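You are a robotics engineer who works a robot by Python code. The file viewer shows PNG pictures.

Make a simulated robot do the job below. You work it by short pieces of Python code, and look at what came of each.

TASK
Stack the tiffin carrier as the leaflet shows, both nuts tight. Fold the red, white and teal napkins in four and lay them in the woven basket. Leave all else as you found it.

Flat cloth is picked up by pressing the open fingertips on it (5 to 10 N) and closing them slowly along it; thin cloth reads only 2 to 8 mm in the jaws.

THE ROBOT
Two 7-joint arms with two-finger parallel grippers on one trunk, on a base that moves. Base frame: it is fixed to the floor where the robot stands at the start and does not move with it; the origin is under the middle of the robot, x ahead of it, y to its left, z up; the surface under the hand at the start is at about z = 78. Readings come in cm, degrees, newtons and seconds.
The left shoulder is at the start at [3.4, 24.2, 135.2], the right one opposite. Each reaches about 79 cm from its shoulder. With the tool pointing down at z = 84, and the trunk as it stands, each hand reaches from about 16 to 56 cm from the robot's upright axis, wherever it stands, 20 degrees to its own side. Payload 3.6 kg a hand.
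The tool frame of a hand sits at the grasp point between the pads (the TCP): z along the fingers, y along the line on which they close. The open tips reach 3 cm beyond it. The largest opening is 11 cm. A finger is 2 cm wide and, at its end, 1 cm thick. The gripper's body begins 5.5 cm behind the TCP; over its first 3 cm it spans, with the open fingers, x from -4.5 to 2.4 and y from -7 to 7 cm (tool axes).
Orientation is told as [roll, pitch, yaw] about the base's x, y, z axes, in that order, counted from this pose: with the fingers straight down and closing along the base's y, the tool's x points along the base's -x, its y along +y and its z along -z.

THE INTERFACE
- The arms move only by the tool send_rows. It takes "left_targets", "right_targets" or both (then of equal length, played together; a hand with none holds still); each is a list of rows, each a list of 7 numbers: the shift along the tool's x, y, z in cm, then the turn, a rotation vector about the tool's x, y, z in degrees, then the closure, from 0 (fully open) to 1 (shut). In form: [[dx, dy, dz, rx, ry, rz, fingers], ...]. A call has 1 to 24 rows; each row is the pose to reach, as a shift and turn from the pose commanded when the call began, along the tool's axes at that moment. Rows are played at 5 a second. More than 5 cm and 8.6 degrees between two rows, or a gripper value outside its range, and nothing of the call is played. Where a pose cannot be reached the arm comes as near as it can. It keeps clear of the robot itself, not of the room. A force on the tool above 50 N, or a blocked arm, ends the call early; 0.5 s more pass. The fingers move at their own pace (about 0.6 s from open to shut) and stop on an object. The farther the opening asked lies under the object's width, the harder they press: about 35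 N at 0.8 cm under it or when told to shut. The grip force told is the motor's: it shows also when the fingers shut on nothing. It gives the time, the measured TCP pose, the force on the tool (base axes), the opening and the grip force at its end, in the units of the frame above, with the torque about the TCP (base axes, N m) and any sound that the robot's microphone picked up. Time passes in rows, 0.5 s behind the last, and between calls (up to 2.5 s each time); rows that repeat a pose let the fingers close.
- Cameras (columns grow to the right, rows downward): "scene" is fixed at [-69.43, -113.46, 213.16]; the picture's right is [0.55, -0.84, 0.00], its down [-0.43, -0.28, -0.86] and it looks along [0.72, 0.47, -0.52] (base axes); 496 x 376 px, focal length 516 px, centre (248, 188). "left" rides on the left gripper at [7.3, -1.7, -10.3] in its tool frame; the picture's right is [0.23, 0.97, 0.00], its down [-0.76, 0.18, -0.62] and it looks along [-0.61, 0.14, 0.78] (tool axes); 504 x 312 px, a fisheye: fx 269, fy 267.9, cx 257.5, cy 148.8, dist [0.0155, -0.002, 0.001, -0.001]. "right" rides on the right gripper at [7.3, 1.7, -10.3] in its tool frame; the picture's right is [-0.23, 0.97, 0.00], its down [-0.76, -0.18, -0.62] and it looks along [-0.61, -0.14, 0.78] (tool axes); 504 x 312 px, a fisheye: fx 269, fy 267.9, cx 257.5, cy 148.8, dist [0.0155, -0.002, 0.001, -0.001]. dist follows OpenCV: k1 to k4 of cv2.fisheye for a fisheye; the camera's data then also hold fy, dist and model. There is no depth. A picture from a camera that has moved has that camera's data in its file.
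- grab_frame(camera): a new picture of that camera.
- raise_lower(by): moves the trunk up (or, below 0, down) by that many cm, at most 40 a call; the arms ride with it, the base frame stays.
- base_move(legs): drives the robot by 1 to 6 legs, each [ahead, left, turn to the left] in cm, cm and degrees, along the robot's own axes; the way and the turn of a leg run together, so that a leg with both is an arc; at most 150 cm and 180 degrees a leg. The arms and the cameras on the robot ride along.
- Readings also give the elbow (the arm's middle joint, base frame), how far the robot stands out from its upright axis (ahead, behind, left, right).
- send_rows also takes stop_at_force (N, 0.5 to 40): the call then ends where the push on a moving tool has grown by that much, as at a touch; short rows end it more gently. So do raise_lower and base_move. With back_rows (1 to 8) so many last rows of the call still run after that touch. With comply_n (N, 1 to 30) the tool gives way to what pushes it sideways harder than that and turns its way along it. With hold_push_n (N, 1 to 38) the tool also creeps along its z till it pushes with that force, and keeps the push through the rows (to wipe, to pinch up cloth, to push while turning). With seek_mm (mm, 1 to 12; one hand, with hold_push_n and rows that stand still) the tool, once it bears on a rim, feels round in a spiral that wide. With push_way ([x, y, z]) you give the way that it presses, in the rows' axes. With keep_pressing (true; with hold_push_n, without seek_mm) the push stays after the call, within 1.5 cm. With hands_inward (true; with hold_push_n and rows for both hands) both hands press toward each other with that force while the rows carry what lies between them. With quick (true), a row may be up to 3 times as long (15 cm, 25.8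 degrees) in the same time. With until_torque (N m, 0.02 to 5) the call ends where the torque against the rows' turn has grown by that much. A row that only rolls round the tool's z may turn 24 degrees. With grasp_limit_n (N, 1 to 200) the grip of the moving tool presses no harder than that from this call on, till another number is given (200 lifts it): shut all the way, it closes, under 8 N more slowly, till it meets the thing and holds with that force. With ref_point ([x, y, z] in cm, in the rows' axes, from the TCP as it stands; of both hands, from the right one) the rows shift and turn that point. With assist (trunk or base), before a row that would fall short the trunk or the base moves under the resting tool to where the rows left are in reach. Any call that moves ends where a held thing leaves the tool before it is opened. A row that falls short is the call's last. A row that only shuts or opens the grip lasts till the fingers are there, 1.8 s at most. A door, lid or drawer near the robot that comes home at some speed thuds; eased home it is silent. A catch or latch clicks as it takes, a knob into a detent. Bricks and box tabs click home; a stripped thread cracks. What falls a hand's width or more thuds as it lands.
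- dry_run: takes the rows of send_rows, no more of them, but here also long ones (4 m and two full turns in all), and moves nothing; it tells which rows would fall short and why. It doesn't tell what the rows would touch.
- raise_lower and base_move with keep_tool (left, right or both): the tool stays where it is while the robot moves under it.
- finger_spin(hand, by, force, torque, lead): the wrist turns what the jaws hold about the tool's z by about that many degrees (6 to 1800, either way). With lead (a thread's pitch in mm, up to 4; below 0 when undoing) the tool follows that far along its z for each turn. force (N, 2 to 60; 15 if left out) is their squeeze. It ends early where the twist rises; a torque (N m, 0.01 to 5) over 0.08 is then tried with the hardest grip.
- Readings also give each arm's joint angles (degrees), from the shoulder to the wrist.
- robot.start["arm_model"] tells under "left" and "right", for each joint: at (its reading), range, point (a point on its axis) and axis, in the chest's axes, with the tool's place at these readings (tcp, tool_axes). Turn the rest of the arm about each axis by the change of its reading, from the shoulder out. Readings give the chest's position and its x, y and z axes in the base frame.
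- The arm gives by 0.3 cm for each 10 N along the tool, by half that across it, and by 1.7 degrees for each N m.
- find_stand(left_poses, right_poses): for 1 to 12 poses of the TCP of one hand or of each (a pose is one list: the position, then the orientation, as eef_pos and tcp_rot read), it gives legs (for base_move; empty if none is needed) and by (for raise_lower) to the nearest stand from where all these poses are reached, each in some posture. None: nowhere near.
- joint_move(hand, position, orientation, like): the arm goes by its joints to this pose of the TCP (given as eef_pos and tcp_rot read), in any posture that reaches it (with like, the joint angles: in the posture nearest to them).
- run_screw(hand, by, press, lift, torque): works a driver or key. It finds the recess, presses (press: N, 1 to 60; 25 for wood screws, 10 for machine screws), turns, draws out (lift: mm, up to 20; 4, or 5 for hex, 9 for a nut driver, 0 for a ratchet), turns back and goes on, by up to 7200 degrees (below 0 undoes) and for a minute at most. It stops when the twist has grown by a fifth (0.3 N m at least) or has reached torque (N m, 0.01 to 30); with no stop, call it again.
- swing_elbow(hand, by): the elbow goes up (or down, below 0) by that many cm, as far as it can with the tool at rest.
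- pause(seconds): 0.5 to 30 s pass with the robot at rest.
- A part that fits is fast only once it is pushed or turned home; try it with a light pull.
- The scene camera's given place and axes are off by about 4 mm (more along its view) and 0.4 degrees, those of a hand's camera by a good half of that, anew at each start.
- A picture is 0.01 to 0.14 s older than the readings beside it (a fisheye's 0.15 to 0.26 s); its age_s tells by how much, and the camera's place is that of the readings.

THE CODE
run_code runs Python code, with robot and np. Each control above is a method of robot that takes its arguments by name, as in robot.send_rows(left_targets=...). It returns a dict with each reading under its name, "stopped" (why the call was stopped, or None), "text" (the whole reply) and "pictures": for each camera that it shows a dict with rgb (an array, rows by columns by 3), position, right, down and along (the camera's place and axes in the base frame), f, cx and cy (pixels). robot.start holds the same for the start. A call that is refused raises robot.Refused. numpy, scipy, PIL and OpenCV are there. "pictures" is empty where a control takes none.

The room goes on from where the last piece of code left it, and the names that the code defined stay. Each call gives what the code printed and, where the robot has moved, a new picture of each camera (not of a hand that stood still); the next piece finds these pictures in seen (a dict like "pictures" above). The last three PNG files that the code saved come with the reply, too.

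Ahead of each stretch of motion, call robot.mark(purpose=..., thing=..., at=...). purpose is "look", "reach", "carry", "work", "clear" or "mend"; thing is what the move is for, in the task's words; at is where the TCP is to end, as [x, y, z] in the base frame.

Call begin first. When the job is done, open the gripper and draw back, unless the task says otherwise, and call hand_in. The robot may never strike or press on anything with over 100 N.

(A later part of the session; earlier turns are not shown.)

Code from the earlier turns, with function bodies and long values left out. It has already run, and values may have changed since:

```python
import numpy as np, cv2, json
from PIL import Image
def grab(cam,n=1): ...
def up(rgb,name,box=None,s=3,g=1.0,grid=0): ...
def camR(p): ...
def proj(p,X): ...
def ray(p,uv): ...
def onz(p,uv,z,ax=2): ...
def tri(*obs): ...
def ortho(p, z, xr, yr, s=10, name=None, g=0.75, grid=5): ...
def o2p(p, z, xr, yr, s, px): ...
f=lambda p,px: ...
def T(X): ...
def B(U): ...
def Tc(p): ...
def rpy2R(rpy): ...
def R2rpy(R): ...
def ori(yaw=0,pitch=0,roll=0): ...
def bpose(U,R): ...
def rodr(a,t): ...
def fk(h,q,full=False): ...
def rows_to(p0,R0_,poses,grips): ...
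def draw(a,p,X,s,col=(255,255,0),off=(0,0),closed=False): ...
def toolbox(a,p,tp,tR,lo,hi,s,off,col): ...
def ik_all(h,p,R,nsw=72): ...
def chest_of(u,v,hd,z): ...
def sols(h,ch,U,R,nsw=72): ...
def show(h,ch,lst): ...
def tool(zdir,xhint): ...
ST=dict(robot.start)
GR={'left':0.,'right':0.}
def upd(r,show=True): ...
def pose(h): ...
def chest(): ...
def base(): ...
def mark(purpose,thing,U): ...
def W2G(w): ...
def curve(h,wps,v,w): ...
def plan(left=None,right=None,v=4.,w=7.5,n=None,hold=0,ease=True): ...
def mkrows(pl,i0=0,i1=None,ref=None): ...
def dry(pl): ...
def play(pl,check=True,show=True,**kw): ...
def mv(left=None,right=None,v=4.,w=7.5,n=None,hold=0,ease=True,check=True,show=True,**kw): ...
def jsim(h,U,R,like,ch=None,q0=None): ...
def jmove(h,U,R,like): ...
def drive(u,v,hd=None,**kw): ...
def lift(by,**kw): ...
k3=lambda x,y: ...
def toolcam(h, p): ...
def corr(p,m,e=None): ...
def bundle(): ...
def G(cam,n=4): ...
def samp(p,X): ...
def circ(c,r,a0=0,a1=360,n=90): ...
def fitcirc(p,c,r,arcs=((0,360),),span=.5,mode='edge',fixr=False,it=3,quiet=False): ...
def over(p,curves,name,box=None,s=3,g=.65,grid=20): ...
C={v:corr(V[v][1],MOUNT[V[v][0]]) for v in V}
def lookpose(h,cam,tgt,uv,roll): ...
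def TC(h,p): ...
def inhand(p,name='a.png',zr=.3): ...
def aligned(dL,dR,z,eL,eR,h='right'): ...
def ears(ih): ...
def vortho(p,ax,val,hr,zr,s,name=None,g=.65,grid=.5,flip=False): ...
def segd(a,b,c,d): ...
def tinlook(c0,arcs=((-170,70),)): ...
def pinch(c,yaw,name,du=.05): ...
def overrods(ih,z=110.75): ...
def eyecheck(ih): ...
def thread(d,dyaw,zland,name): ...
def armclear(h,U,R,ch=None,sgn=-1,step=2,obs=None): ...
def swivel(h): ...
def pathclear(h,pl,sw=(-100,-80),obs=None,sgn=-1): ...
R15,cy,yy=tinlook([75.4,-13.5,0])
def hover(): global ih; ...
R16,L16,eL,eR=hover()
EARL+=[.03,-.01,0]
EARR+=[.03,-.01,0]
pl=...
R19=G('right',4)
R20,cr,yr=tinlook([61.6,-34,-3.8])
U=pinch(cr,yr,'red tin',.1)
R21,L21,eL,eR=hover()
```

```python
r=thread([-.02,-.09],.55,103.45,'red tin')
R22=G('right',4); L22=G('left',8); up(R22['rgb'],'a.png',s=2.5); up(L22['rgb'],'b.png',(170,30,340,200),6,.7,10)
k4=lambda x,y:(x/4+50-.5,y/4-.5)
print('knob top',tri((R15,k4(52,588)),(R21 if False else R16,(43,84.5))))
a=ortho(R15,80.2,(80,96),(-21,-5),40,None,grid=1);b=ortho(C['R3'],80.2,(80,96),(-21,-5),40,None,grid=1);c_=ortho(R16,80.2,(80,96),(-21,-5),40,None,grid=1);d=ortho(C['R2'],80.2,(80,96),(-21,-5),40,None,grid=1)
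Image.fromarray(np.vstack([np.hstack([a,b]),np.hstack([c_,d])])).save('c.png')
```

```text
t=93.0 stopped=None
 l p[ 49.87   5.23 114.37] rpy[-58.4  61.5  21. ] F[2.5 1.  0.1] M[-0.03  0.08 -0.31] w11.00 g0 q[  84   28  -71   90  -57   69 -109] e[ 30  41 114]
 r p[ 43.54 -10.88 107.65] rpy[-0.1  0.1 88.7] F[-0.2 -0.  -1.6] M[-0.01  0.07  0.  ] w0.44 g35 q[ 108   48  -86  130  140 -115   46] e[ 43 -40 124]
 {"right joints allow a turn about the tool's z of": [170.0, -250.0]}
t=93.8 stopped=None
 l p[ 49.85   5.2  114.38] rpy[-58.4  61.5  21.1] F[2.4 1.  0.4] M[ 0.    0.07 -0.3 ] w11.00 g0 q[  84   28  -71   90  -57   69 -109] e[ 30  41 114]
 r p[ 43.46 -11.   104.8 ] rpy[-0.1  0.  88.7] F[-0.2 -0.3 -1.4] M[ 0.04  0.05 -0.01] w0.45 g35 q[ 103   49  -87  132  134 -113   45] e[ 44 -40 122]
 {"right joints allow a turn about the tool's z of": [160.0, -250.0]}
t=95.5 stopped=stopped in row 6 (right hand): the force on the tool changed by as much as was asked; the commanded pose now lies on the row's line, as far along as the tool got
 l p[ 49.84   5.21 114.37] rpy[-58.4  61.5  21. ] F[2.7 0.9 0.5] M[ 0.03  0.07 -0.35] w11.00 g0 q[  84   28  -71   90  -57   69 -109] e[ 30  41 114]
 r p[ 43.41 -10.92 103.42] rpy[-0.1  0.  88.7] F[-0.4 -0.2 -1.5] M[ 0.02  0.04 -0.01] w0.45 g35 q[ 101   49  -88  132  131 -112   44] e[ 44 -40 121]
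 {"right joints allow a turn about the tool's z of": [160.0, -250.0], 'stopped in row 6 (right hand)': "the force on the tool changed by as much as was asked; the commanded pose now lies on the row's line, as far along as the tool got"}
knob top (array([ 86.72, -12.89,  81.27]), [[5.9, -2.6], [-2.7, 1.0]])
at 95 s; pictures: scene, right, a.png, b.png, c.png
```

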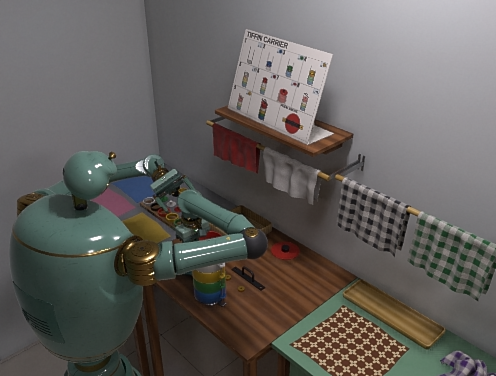

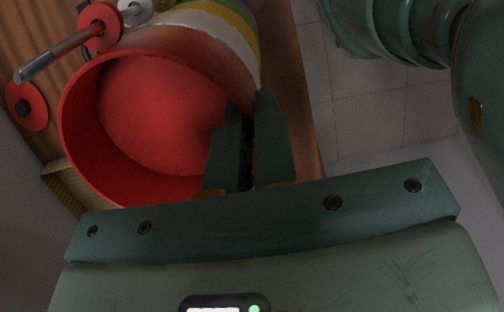

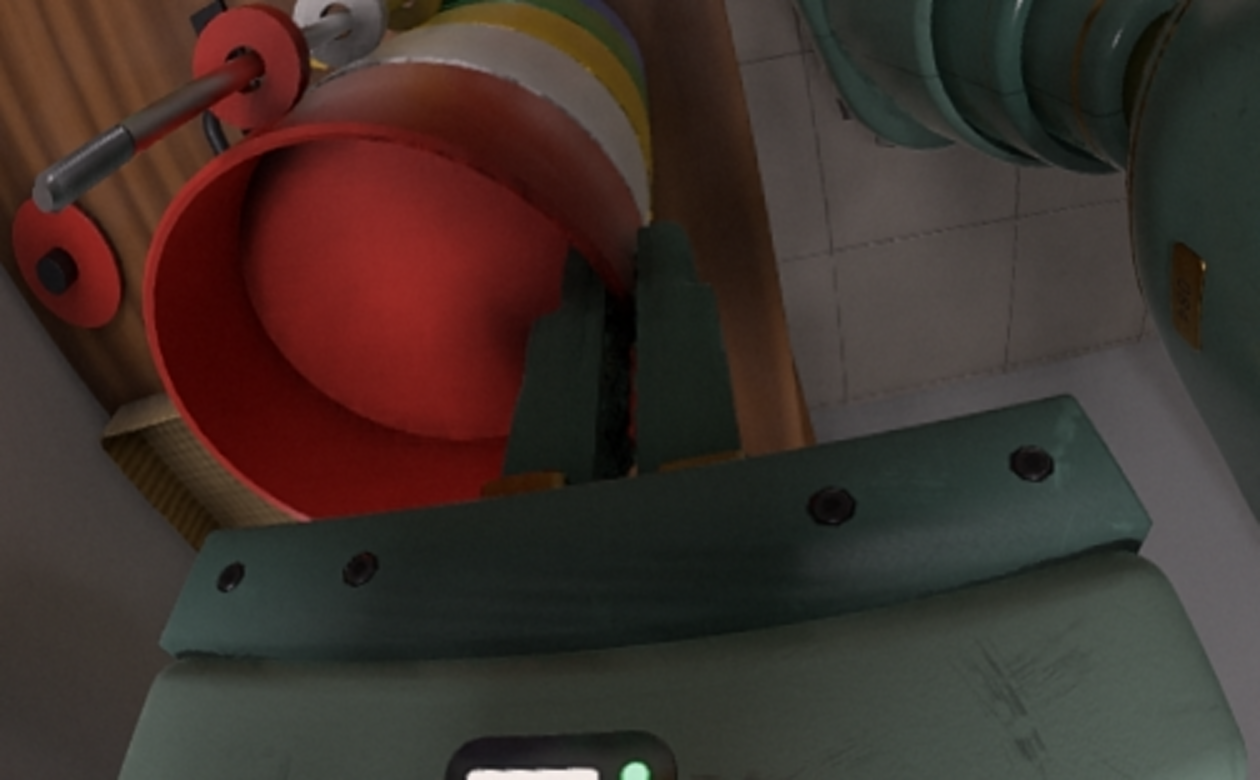

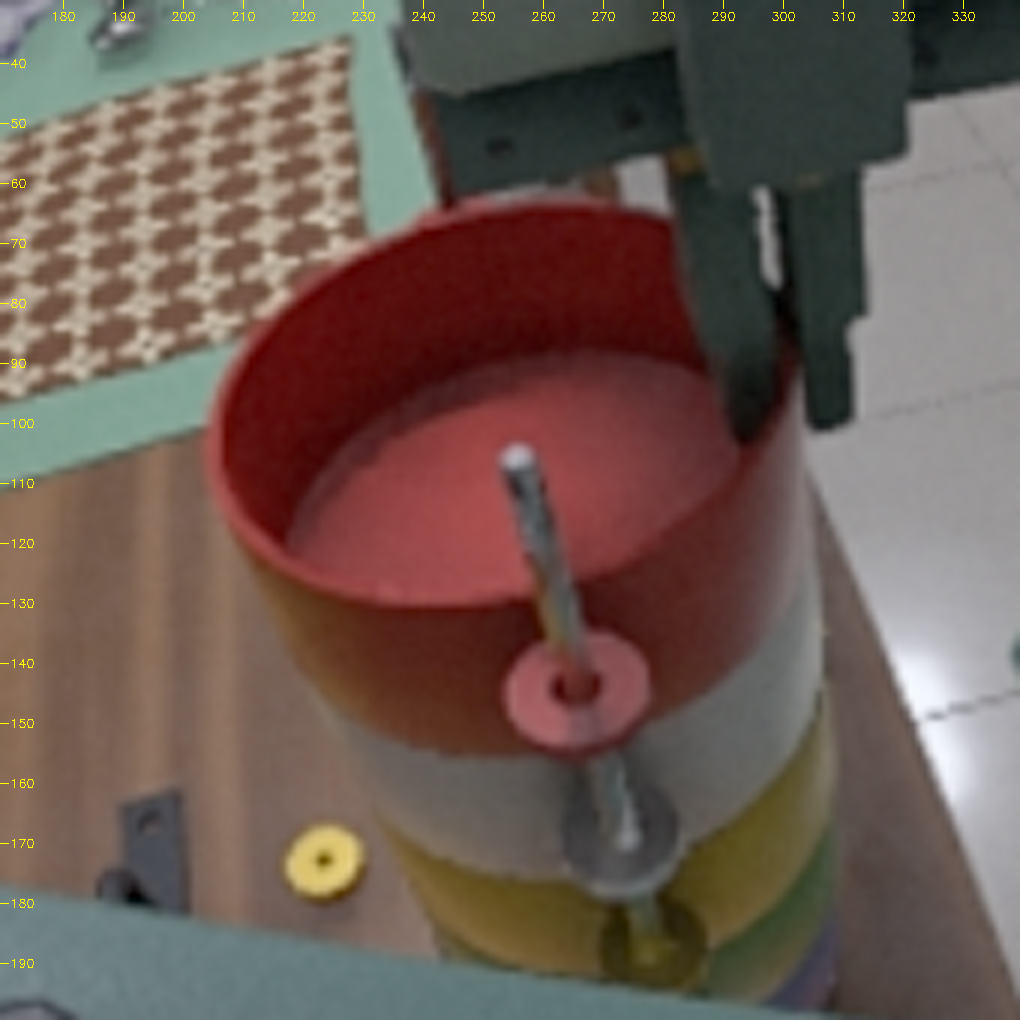

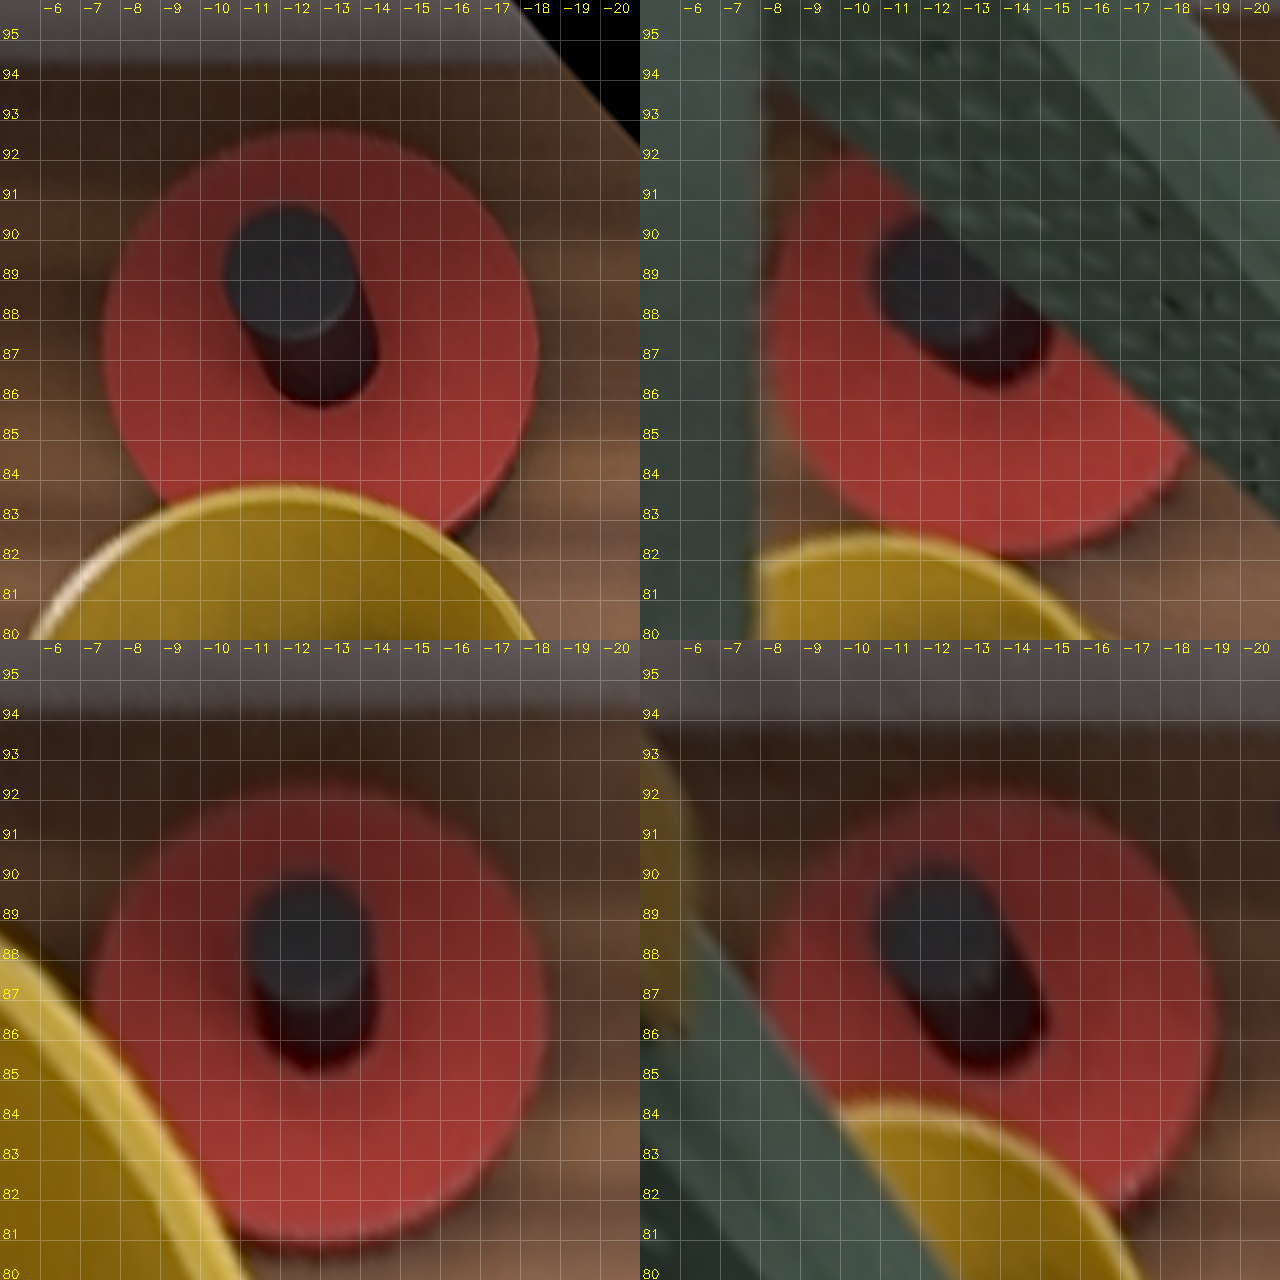

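```python
def lean(tilt,az,yaw=None):
    """fingers lean forward by tilt toward azimuth az; yaw: as for the upright tool"""
    yaw=az if yaw is None else yaw; a=np.radians(az)
    return rodr(np.array([np.sin(a),-np.cos(a),0]),np.radians(tilt))@ori(yaw)
print(lean(25,25)[:,2])
def chest_at(u,v,hd):
    b=base(); c,Rc=chest(); Rz=rodr(np.array([0,0,1.]),np.radians(hd-b[2])); return np.array([u,v,0])+Rz@(c-[b[0],b[1],0]),Rz@Rc
chC=chest_at(13,-10,28); chD=chest_at(11,-8,0)
armclear('right',np.array([88.4,-12.7,81.85]),lean(25,25),chC,step=4)
show('right',chC,[('lid',[88.4,-12.7,81.85],lean(25,25))]); show('left',chC,[('obs',*pose('left'))])
show('right',chD,[('lidon',[48.5,-11.3,106.6],lean(25,25)),('lidup',[48.5,-11.3,113],lean(25,25)),('bar',[66,-14,82],ori(90)),('baron',[49.3,-11,112],ori(90)),('nutR',[59.5,-17.1,81],ori(125)),('nutRon',[49.3,-18,111],ori(90))])
show('left',chD,[('obs',*pose('left')),('nutL',[60.2,-8.7,81],ori(-145)),('nutLon',[49.3,-3.7,111],ori(-90))])
mark('clear','red tin',[43.4,-11,108.5])
r=mv(right=[(None,None,W2G(1.8))],n=1,check=False,show=False)
mark('reach','lid',[58,-31,97])
r=mv(right=[([43.4,-11,108],None),([44,-15,112],ori(80)),([48,-26,110],lean(12,10,50),W2G(4)),([58,-31,97],lean(25,10.5),W2G(5.5))],v=4)
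```

```text
[ 0.38  0.18 -0.91]
  -140:(62,-28,117) 14.6 m2 | -120:(61,-31,115) 14.7 m24 | -100:(60,-32,111) 14.5 m48 | -80:(59,-33,108) 13.8 m53 | -60:(57,-32,104) 12.8 m53 | -40:(56,-30,101) 11.4 m50 | -20:(54,-27,99) 9.0 m42 | 0:(53,-23,98) 5.8 m33 | 20:(52,-19,99) 2.3 m24 | 40:(52,-16,101) 0.7 m17 | 59:(53,-13,103) 2.4 m12 | 80:(54,-11,107) 3.9 m10 | 99:(55,-11,110) 6.1 m10 | 120:(57,-12,114) 8.2 m14 | 140:(58,-14,117) 10.2 m5
lid       | n58 m 53 q[ 76  40 -92  55  87 -52  40] e[ 60 -33 110] | n44 m 21 q[ 53  -2  36  55 140  85 129] e[ 52 -18 100]
obs       | n22 m 23 q[ 121   22 -124   95 -141  -71   64] e[ 29  36 130] | n29 m 49 q[  84   27  -72   95  -56   78 -116] e[ 28  38 114]
lidon     | n24 m 11 q[ 157    5 -133  133   99  -33  102] e[ 36 -33 146] | n21 m 11 q[ 157    5 -133  133  -98   33  -96] e[ 36 -33 146]
lidup     | n20 m 14 q[ 154   18 -120  130  118  -55   92] e[ 36 -39 144] | n19 m 14 q[ 154   18 -120  130  -91   55 -118] e[ 36 -39 144]
bar       | n33 m 33 q[ 76  10 -90  61 100 -92  -9] e[ 47 -35 108] | n28 m 32 q[  79    9  -94   61 -129   89  118] e[ 48 -35 109]
baron     | n17 m 19 q[ 117   19  -89  110  145 -110   36] e[ 47 -40 130] | n22 m 34 q[ 104   18  -76  110 -125  129  138] e[ 48 -39 124]
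nutR      | n33 m 45 q[ 73  22 -91  84  95 -93 -32] e[ 45 -41 107] | n28 m 38 q[  83   20 -106   84 -126   81  100] e[ 47 -41 111]
nutRon    | n17 m 21 q[ 125   32 -100  118  143 -101   25] e[ 43 -46 132] | n19 m 26 q[ 142   26 -120  118  -79   80  142] e[ 40 -44 139]
obs       | n25 m 19 q[ -34  125   28  121 -145  -55   54] e[ 33  41 132] | n32 m 23 q[  38   12    7  121 -127  134 -104] e[36 23 95]
nutL      | n31 m 28 q[ 72   5 -89  70  95 -96 -50] e[ 46  16 106] | n25 m 28 q[  77    5  -98   70 -133   89   77] e[ 47  16 108]
nutLon    | n17 m 21 q[ 121   22  -96  113  143 -103   31] e[ 46  25 131] | n21 m 31 q[ 104   21  -77  113 -124  127  139] e[ 48  25 124]
t=99.3 stopped=None
 l p[ 49.84   5.2  114.38] rpy[-58.3  61.5  21.1] F[2.7 1.2 0.4] M[ 0.    0.08 -0.34] w11.00 g0 q[  84   28  -71   90  -57   69 -109] e[ 30  41 114]
 r p[ 57.89 -31.07  96.98] rpy[  0.3 -25.2  10.2] F[-0.5 -0.   0.4] M[ 0.   -0.06  0.02] w5.55 g0 q[ 95  84 -98 121  86 -73  66] e[ 30 -53 119]
 {"right joints allow a turn about the tool's z of": [100.0, -230.0]}
at 99 s; pictures: scene, right
```

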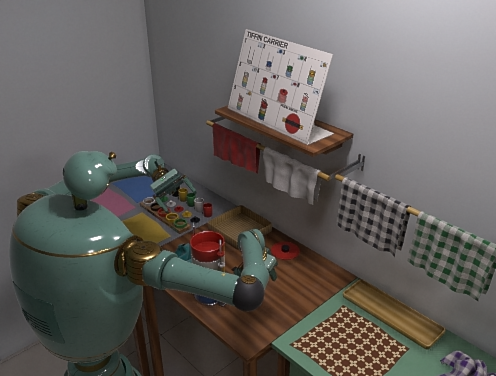

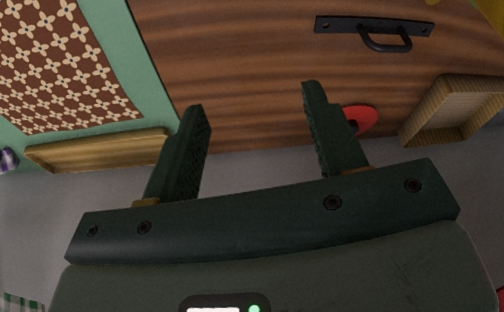

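```python
print(base(),pose('right')[0],GR)
mark('reach','lid',[72.7,-26.5,97])
r=drive(13,-10,28,keep_tool='left')
R23=G('right',6); up(R23['rgb'],'a.png',s=3,g=.7,grid=20)
ortho(R23,78.5,(78,98),(-22,-2),36,'b.png',grid=1);
```

```text
[ 4.11 -2.11 13.5 ] [ 57.89 -31.07  96.98] {'left': 0.0, 'right': 0.5}
t=102.4 stopped=None
 l p[ 49.88   5.23 114.36] rpy[-58.3  61.6  21.2] F[2.1 1.6 0.5] M[-0.    0.06 -0.25] w11.00 g0 q[  83   27  -71   95  -57   78 -115] e[ 28  38 113]
 r p[ 72.32 -24.64  97.02] rpy[  0.3 -25.2  24.8] F[-0.2 -0.1  0.4] M[-0.   -0.03  0.02] w5.55 g0 q[ 95  84 -98 121  86 -73  66] e[ 50 -53 119]
 base [ 13.19 -10.3   27.9 ] chest [ 17.68  -7.76 120.13]
at 102 s; pictures: scene, right, a.png, b.png
```

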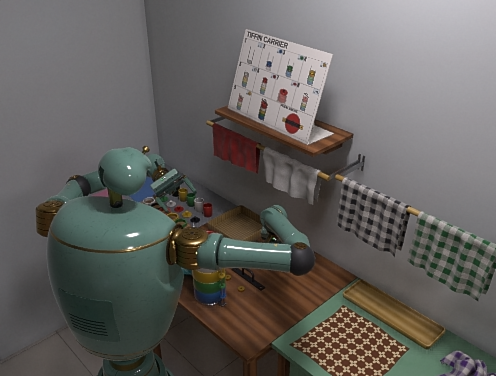

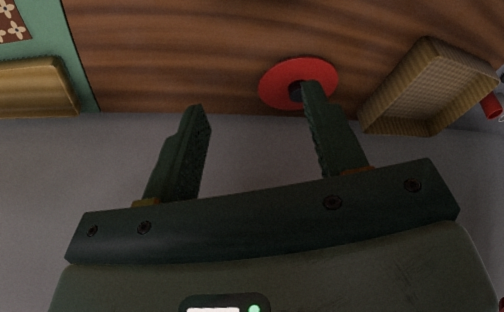

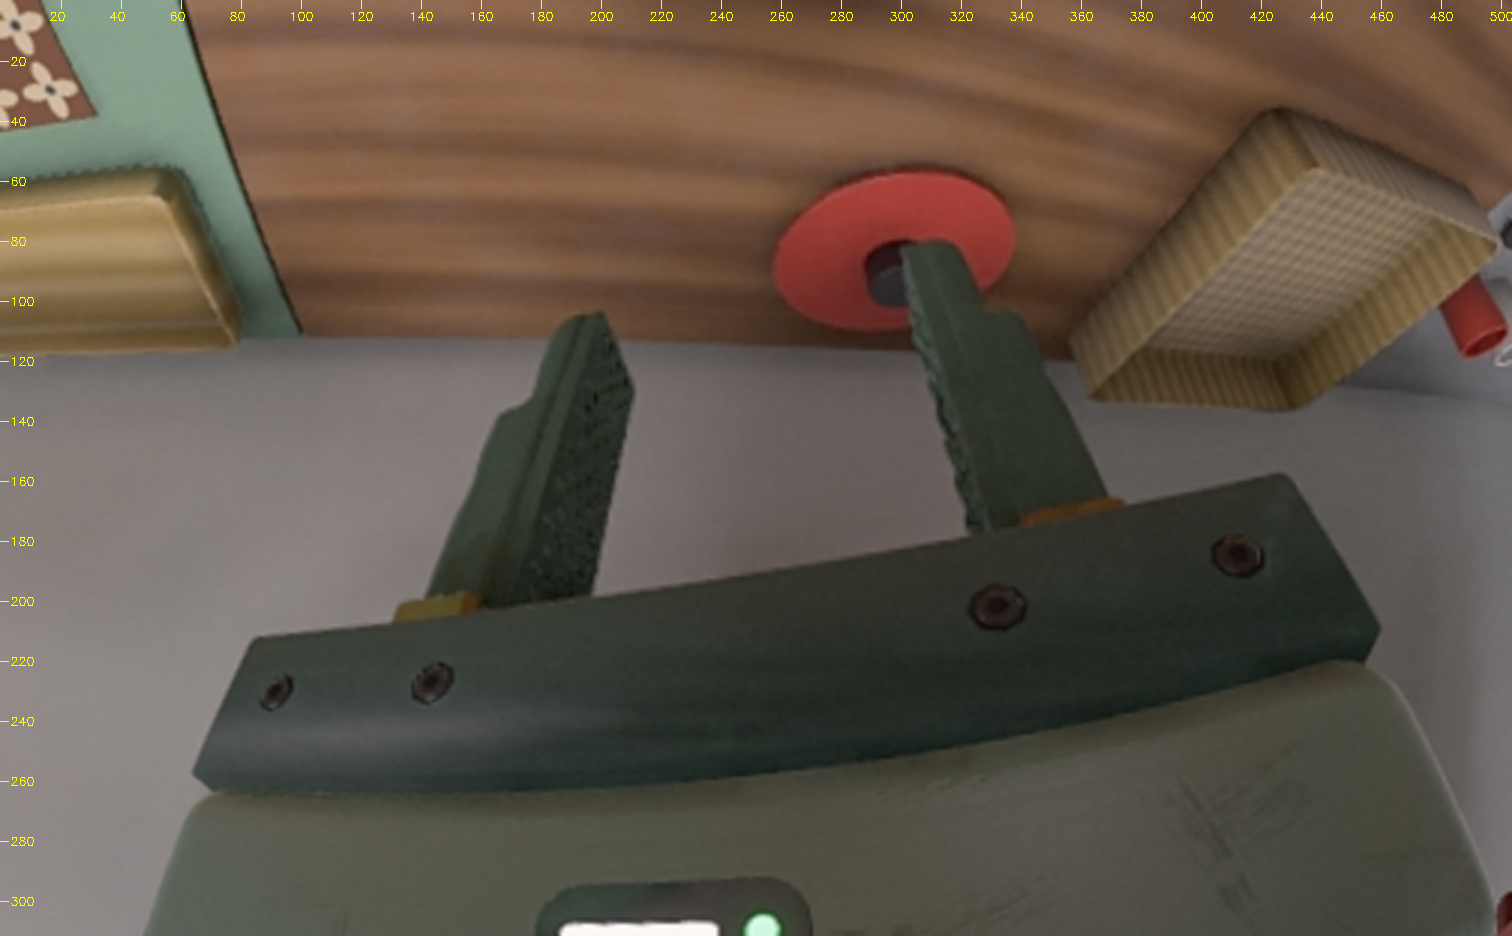

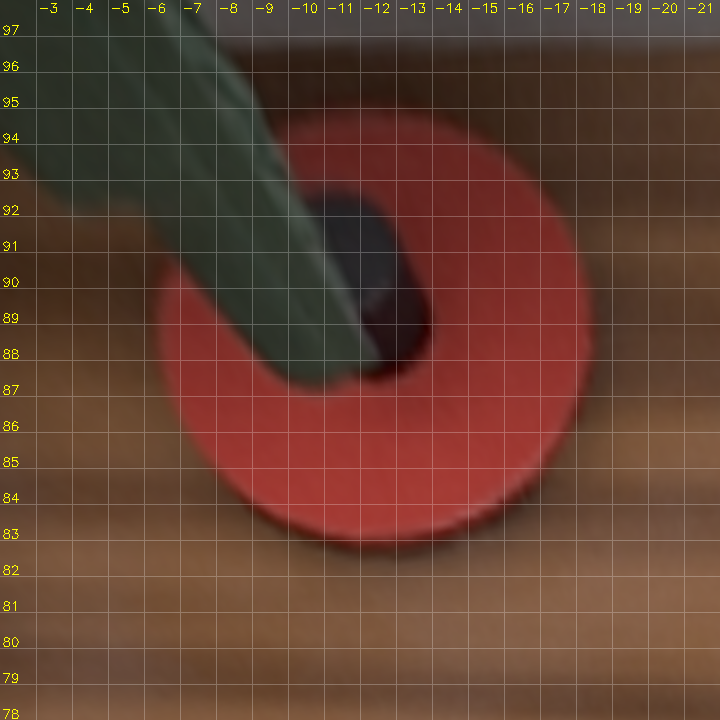

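```python
print(base(),pose('right')[0])
azd=np.array([np.cos(np.radians(25)),np.sin(np.radians(25)),0])
U=np.array([89.05,-12.45,81.85])-.86*azd
mark('reach','lid',U)
r=mv(right=[([80,-18,89.5],None),(U+[-.9,-.4,3.4],lean(25,25))],v=4)
R24=G('right',8)
cl,rl=fitcirc(R24,[89.05,-12.45,78.5],6.0,span=.6)
over(R24,[circ(cl,rl),circ(cl+[0,0,1.7],1.62)],'a.png',(120,0,400,200),4);
```

```text
[ 13.19 -10.3   27.9 ] [ 72.32 -24.64  97.02]
t=104.2 stopped=None
 l p[ 49.91   5.23 114.36] rpy[-58.2  61.6  21.2] F[1.9 1.7 0.7] M[ 0.03  0.06 -0.23] w11.00 g0 q[  83   27  -71   95  -57   78 -115] e[ 28  38 113]
 r p[ 87.38 -13.22  85.24] rpy[ -0.1 -24.9  24.9] F[-0.3 -0.1  0.5] M[-0.   -0.03  0.02] w5.55 g0 q[ 83  45 -98  65  88 -54  47] e[ 60 -35 113]
 {"right joints allow a turn about the tool's z of": [120.0, -220.0]}
  circle [ 89.41 -12.27  78.5 ] r 5.966 inl 58/74
at 104 s; pictures: scene, right, a.png
```

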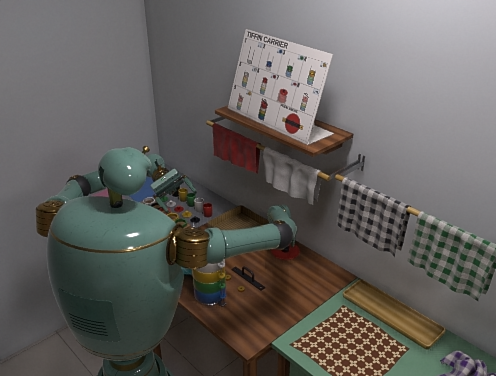

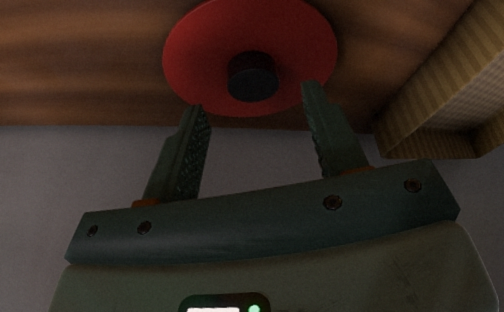

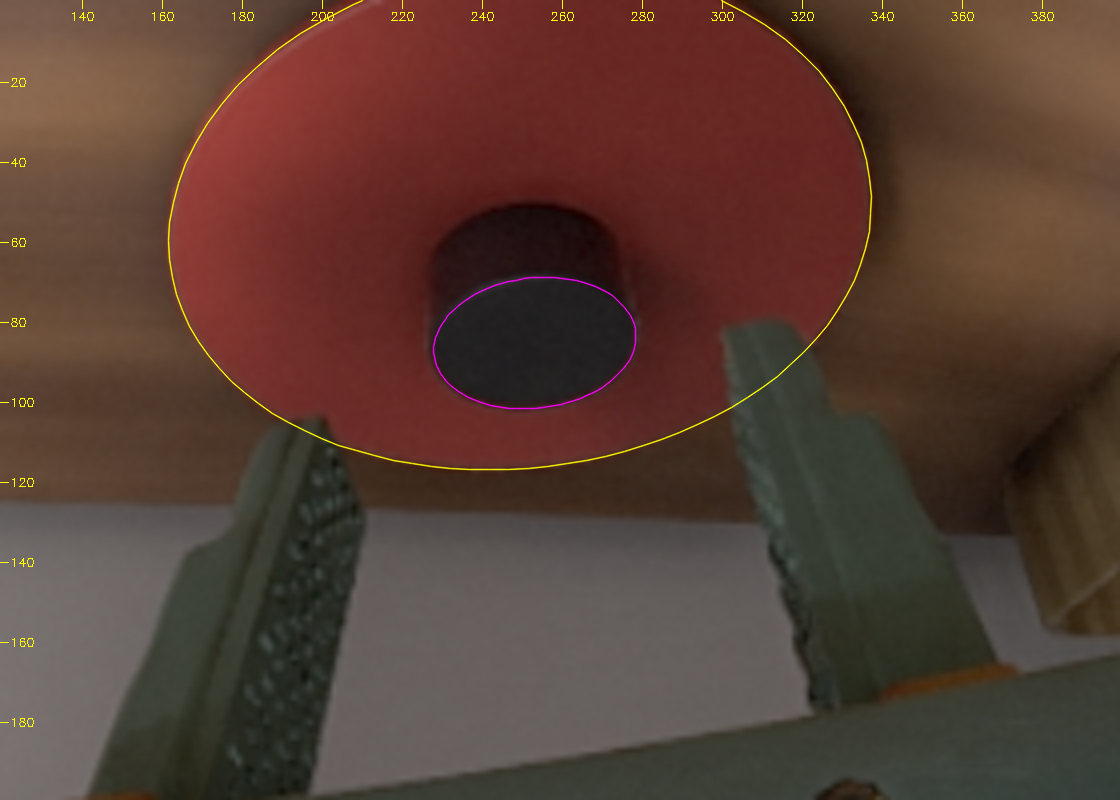

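```python
U=np.array([89.45,-12.25,81.85])-.86*azd
mark('reach','lid',U)
r=mv(right=[(U,lean(25,25),W2G(4.6))],n=3,check=False,stop_at_force=5,show=False)
print(r['stopped'])
r=mv(right=[(None,None,1.)],n=1,hold=1,check=False)
pg,Rg=pose('right'); LIDt=Rg.T@(np.array([89.45,-12.25,78.45])-pg); LIDn=Rg.T@[0,0,1.]
if 2.5<ST['right_grip_width']<3.6:
    mark('carry','lid',[70,-22,104])
    r=mv(right=[(U+[-1,-.5,3.5],None),([78,-18.5,90],None),([68,-20,104],None)],v=4)
    R25=G('right',8)
    p,R=pose('right'); c0=p+R@LIDt; cl,rl=fitcirc(R25,c0,6.0,arcs=((95,300),),span=.6); print(c0)
    over(R25,[circ(c0,6.0),circ(c0+[0,0,1.7],1.62)],'a.png',(100,0,420,220),4);
```

```text
None
t=107.1 stopped=None
 l p[ 49.92   5.26 114.35] rpy[-58.2  61.6  21.2] F[1.9 1.8 0.5] M[ 0.    0.07 -0.24] w11.00 g0 q[  83   27  -71   95  -57   78 -115] e[ 28  38 113]
 r p[ 88.69 -12.64  81.86] rpy[  0.2 -25.1  24.9] F[-0.2 -0.4  0.4] M[ 0.03 -0.01  0.04] w3.25 g35 q[ 78  39 -96  54  90 -50  39] e[ 60 -32 111]
 {"right joints allow a turn about the tool's z of": [130.0, -210.0]}
t=109.6 stopped=None
 l p[ 49.91   5.24 114.34] rpy[-58.2  61.6  21.2] F[1.8 1.4 0.3] M[-0.02  0.07 -0.22] w11.00 g0 q[  83   27  -71   95  -57   78 -115] e[ 28  38 113]
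 r p[ 67.94 -19.96 104.04] rpy[  0.1 -25.1  25. ] F[-0.   0.1 -0.7] M[-0.01 -0.    0.02] w3.25 g35 q[102  80 -91 131  99 -92  83] e[ 52 -51 120]
 {"right joints allow a turn about the tool's z of": [90.0, -250.0]}
  circle [ 68.55 -19.67 100.63] r 5.965 inl 36/40
[ 68.7  -19.57 100.63]
at 110 s; pictures: scene, right, a.png
```

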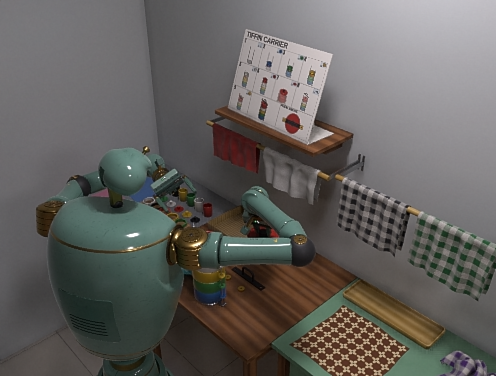

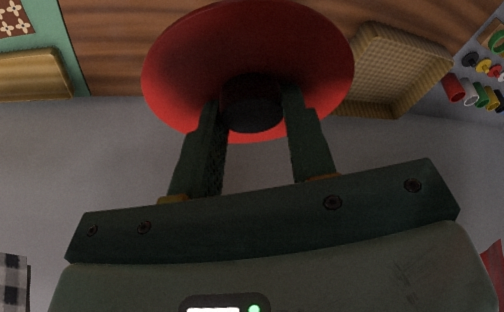

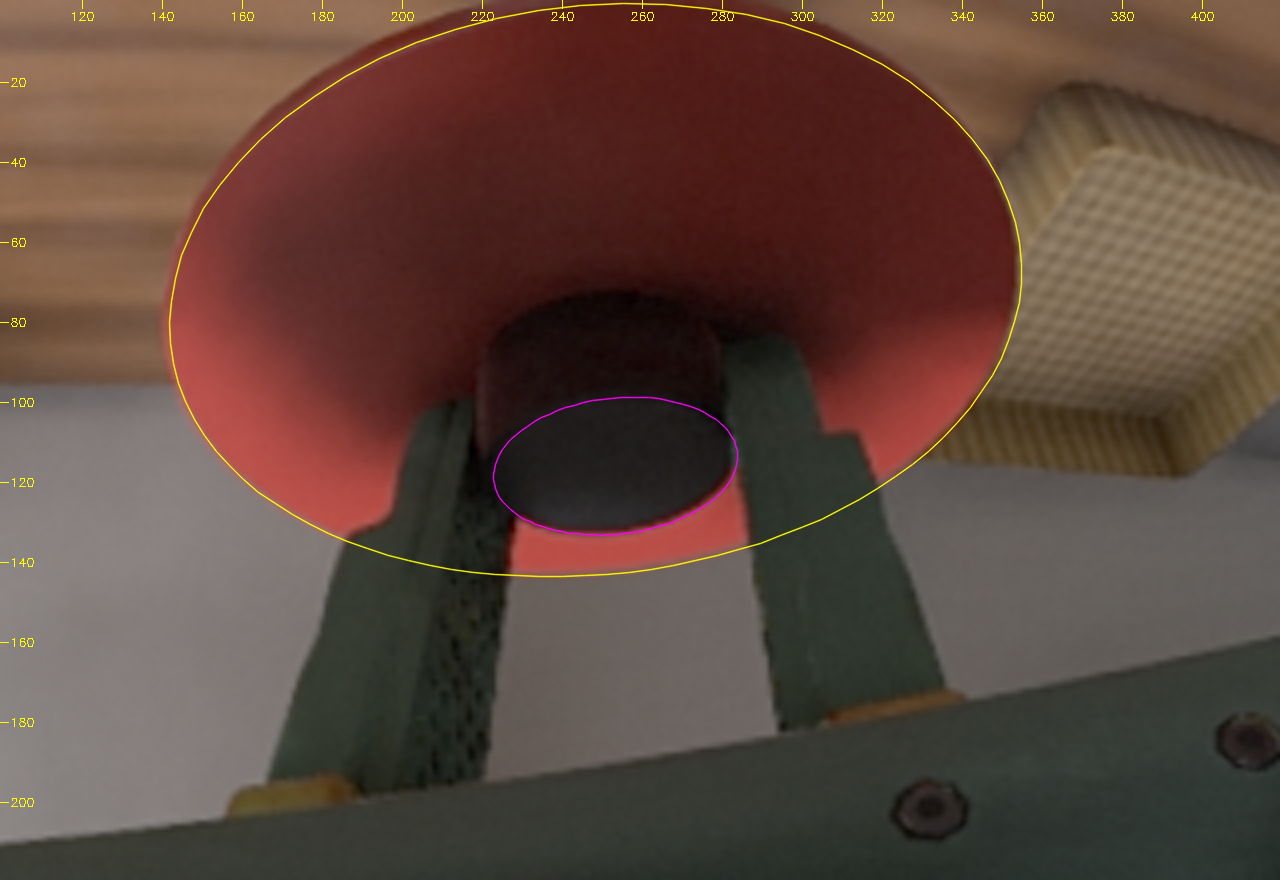

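```python
LIDt=R.T@(np.array([cl[0],cl[1],c0[2]])-p)
mark('carry','lid',pose('right')[0])
r=drive(11,-8,0,keep_tool='both')
TIN=(EARL+EARR)/2; TIN[2]=103.1; print(TIN)
Rl=lean(25,15); Rl=rodr(np.array([0,0,1.]),np.radians(-10))@pose('right')[1]
Ul=TIN+[0,0,.35]-Rl@LIDt; print(Ul)
pl=plan(right=[([60,-15,111.5],None),([53,-12,113.2],Rl),(Ul+[.5,0,6],None),(Ul+[0,0,2.2],None)],v=3.5); print(dry(pl))
```

```text
t=114.1 stopped=None
 l p[ 49.9   5.3 114.4] rpy[-58.3  61.8  20.9] F[2.7 0.3 0.1] M[-0.01  0.09 -0.36] w11.00 g0 q[  72   66  -61  120  -50   61 -106] e[ 32  44 115]
 r p[ 67.98 -19.84 104.09] rpy[ -0.1 -25.   25.3] F[-0.2 -0.  -0.7] M[-0.01 -0.02  0.01] w3.25 g35 q[101  36 -91  99 100 -84  65] e[ 45 -48 121]
 base [11.33 -7.94 -0.2 ] chest [ 16.08  -7.74 120.1 ]
[ 49.16 -10.94 103.1 ]
[ 48.51 -11.11 106.86]
every row is in reach
at 114 s; pictures: scene
```

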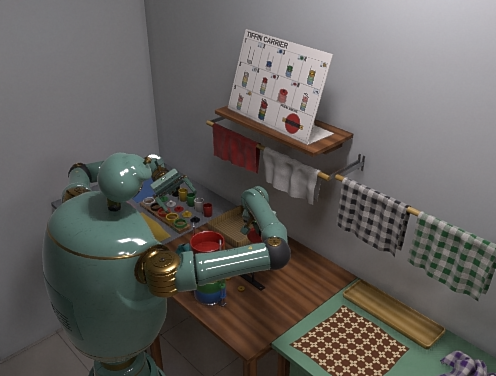

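```python
mark('carry','lid',Ul)
r=mv(right=[([60,-15,111.5],None),([53,-12,113.2],Rl),(Ul+[0,0,6],None)],v=3.5,check=False)
R26=G('right',8); L26=G('left',12)
p,R=pose('right'); c0=p+R@LIDt; print('lid by arm',c0)
ct,rt_=fitcirc(L26,[49.55,-10.9,103.6],5.86,arcs=((30,150),),mode='ridge',span=.6)
over(R26,[circ(c0,6.0),circ(TIN,5.86)],'a.png',(100,0,420,220),4)
over(L26,[circ(c0+[.4,0,.65],6.0),circ(TIN+[.4,0,.65],5.86)],'b.png',(160,0,350,170),6)
vortho(L26,1,-10.9,(42,57),(98,113),80,'c.png');
```

```text
t=116.1 stopped=None
 l p[ 49.92   5.28 114.38] rpy[-58.3  61.8  20.9] F[ 2.7  0.2 -0.1] M[-0.02  0.1  -0.37] w11.00 g0 q[  72   66  -61  120  -50   61 -106] e[ 32  44 115]
 r p[ 48.54 -11.16 112.79] rpy[ -0.3 -25.2  15.7] F[ 0.2  0.  -0.8] M[-0.02  0.01  0.03] w3.25 g35 q[128  23 -95 129 118 -94 120] e[ 44 -42 134]
 {"right joints allow a turn about the tool's z of": [80.0, -330.0]}
lid by arm [ 49.19 -10.99 109.38]
  circle [ 49.44 -11.62 103.6 ] r 6.157 inl 14/30
at 116 s; pictures: scene, right, a.png, b.png, c.png
```

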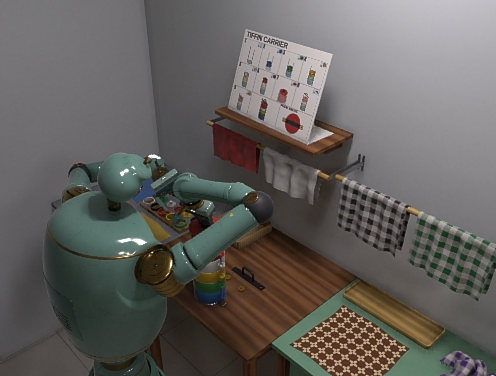

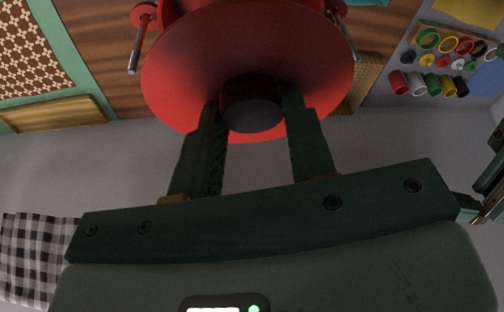

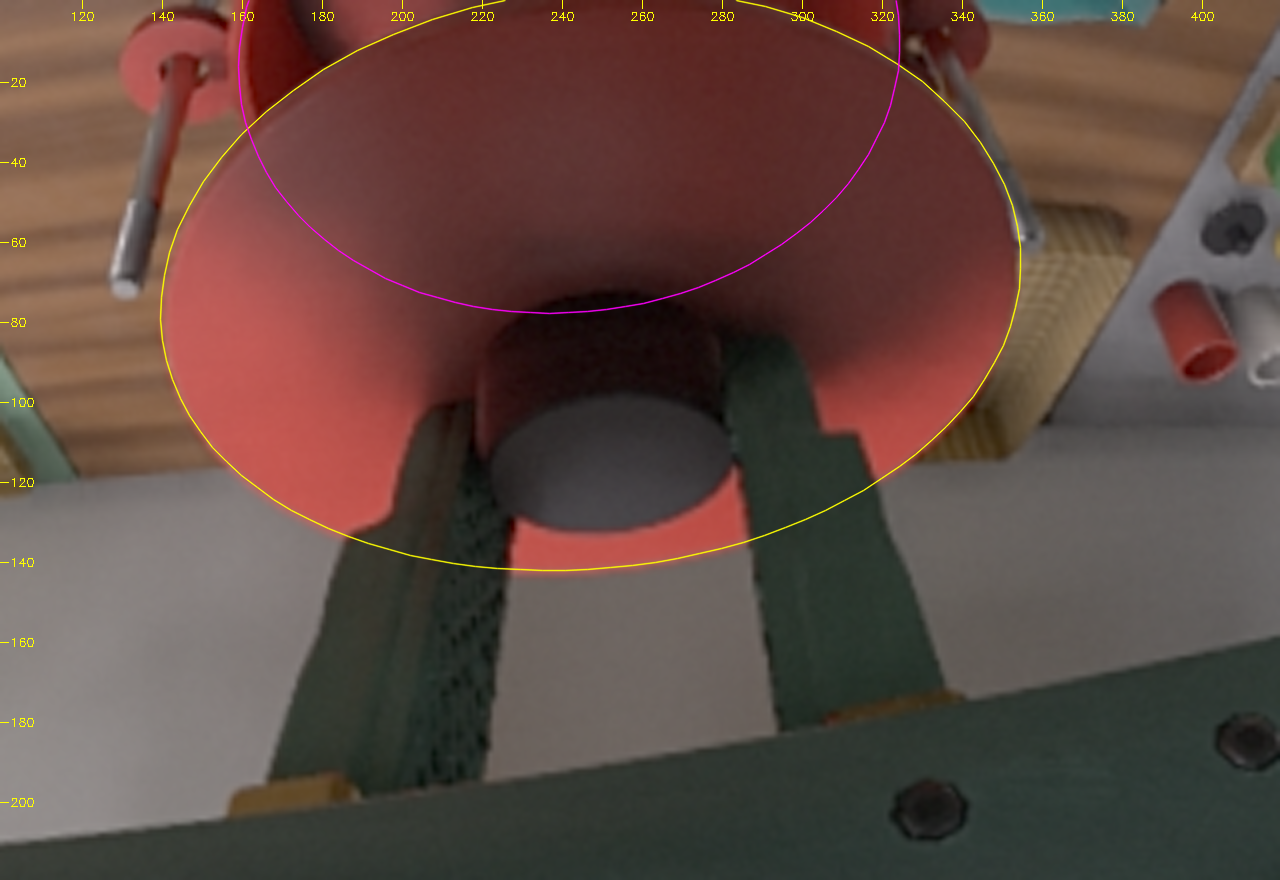

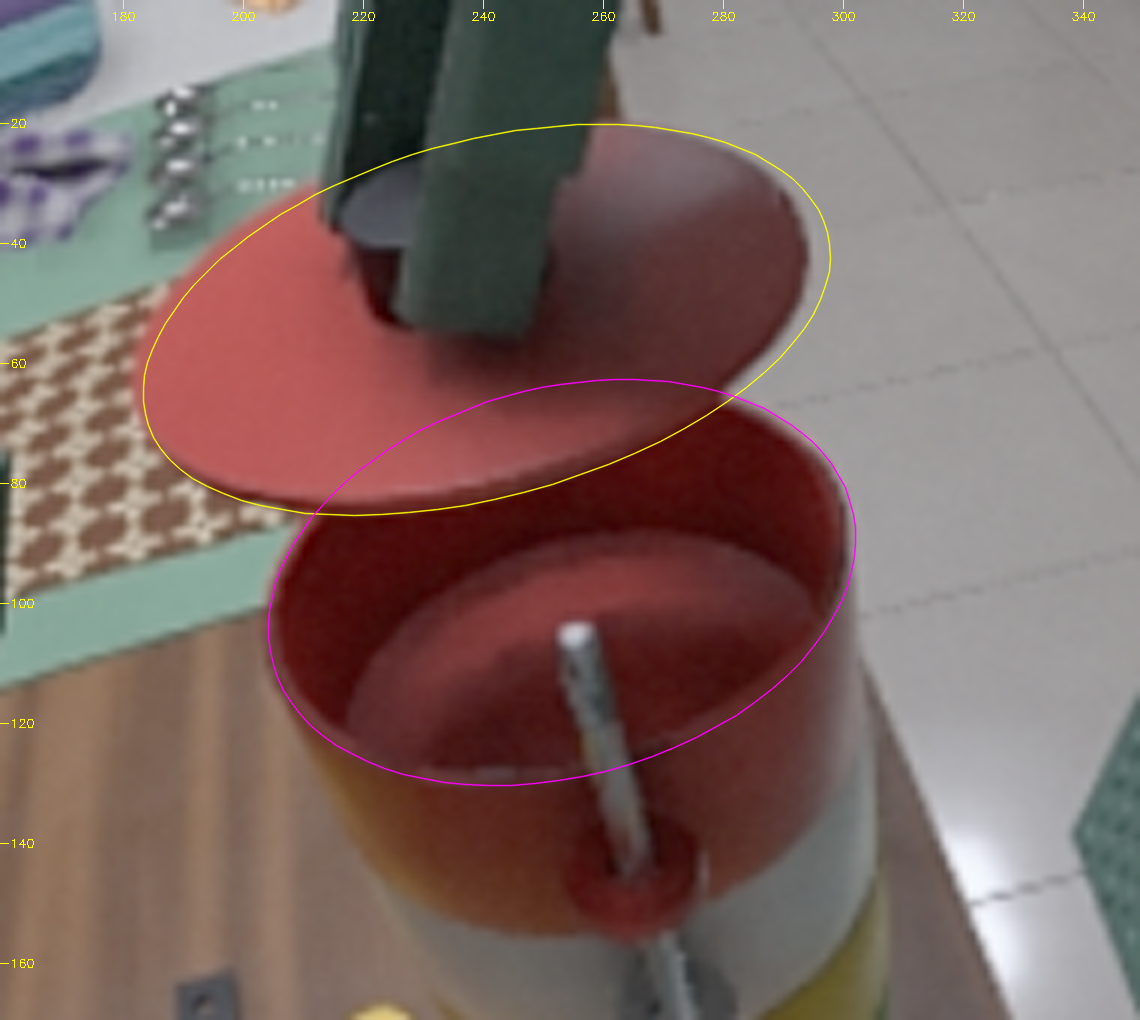

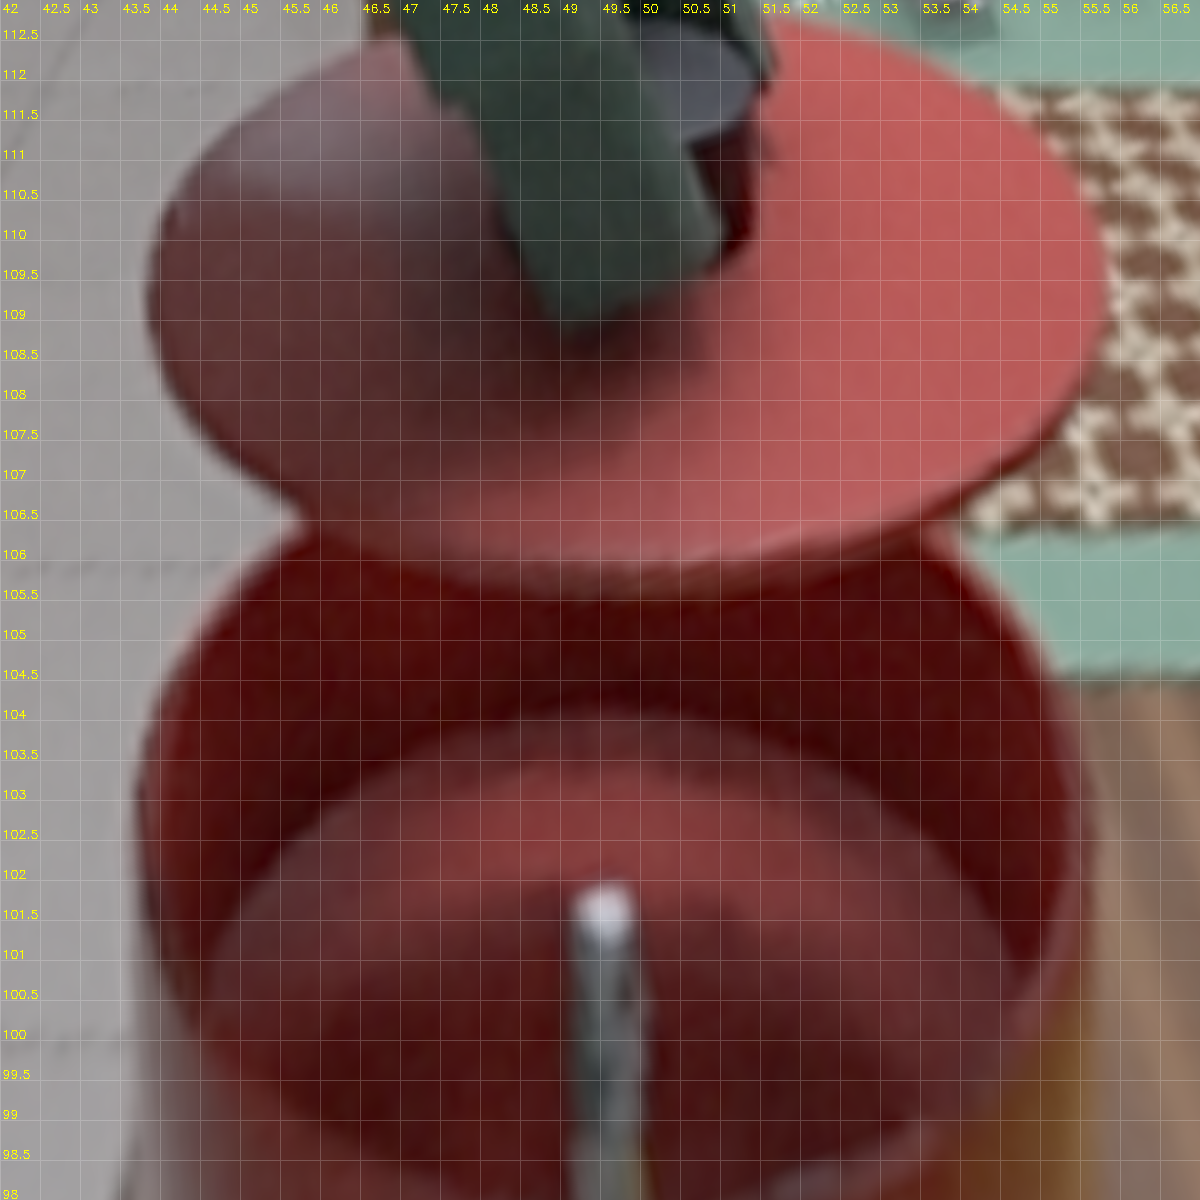

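```python
def rodtips(p,uvL,uvR):
    from scipy.optimize import brentq
    z=brentq(lambda z:np.linalg.norm(onz(p,uvL,z)-onz(p,uvR,z))-14.3,100,112); return onz(p,uvL,z),onz(p,uvR,z)
tL,tR=rodtips(R26,(356,59.3),(130.3,71.3)); print(tL,tR,(tL+tR)/2-c0)
dv=((tL+tR)/2-c0)[1]
assert abs(dv)<.6
Us=p+[-.15,dv,0]; Us[2]=106.86
mark('carry','lid',Us)
r=mv(right=[(Us+[0,0,4.5],Rl),(Us+[0,0,1.4],Rl)],n=3,check=False)
r=mv(right=[(Us+[0,0,-1.2],Rl)],n=8,ease=False,check=False,stop_at_force=4)
L27=G('left',12); R27=G('right',6); vortho(L27,1,-10.9,(42,57),(96,108),80,'a.png'); up(R27['rgb'],'b.png',(100,0,420,220),4);
```

```text
[ 48.74  -3.91 107.21] [ 49.09 -18.21 107.21] [-0.28 -0.07 -2.17]
t=117.1 stopped=None
 l p[ 49.94   5.27 114.39] rpy[-58.2  61.8  21. ] F[2.7 0.1 0.1] M[-0.    0.09 -0.38] w11.00 g0 q[  72   66  -61  120  -50   61 -106] e[ 32  44 115]
 r p[ 48.34 -11.2  108.3 ] rpy[  0.3 -24.8  15. ] F[-0.2 -0.  -0.4] M[0.   0.   0.02] w3.25 g34 q[ 123   22 -100  132  109  -91  124] e[ 45 -41 132]
 {"right joints allow a turn about the tool's z of": [50.0, -330.0]}
t=119.0 stopped=stopped in row 7 (right hand): the force on the tool changed by as much as was asked; the commanded pose now lies on the row's line, as far along as the tool got
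 l p[ 49.92   5.27 114.39] rpy[-58.3  61.8  21. ] F[2.7 0.2 0.3] M[ 0.02  0.08 -0.36] w11.00 g0 q[  72   66  -61  120  -50   61 -106] e[ 32  44 115]
 r p[ 48.46 -11.22 106.6 ] rpy[ -0.1 -25.   15.1] F[ 0.  -0.1 -0.6] M[0.01 0.01 0.03] w3.25 g35 q[ 120   22 -101  132  106  -92  126] e[ 46 -41 131]
 {"right joints allow a turn about the tool's z of": [50.0, -330.0], 'stopped in row 7 (right hand)': "the force on the tool changed by as much as was asked; the commanded pose now lies on the row's line, as far along as the tool got"}
at 119 s; pictures: scene, right, a.png, b.png
```

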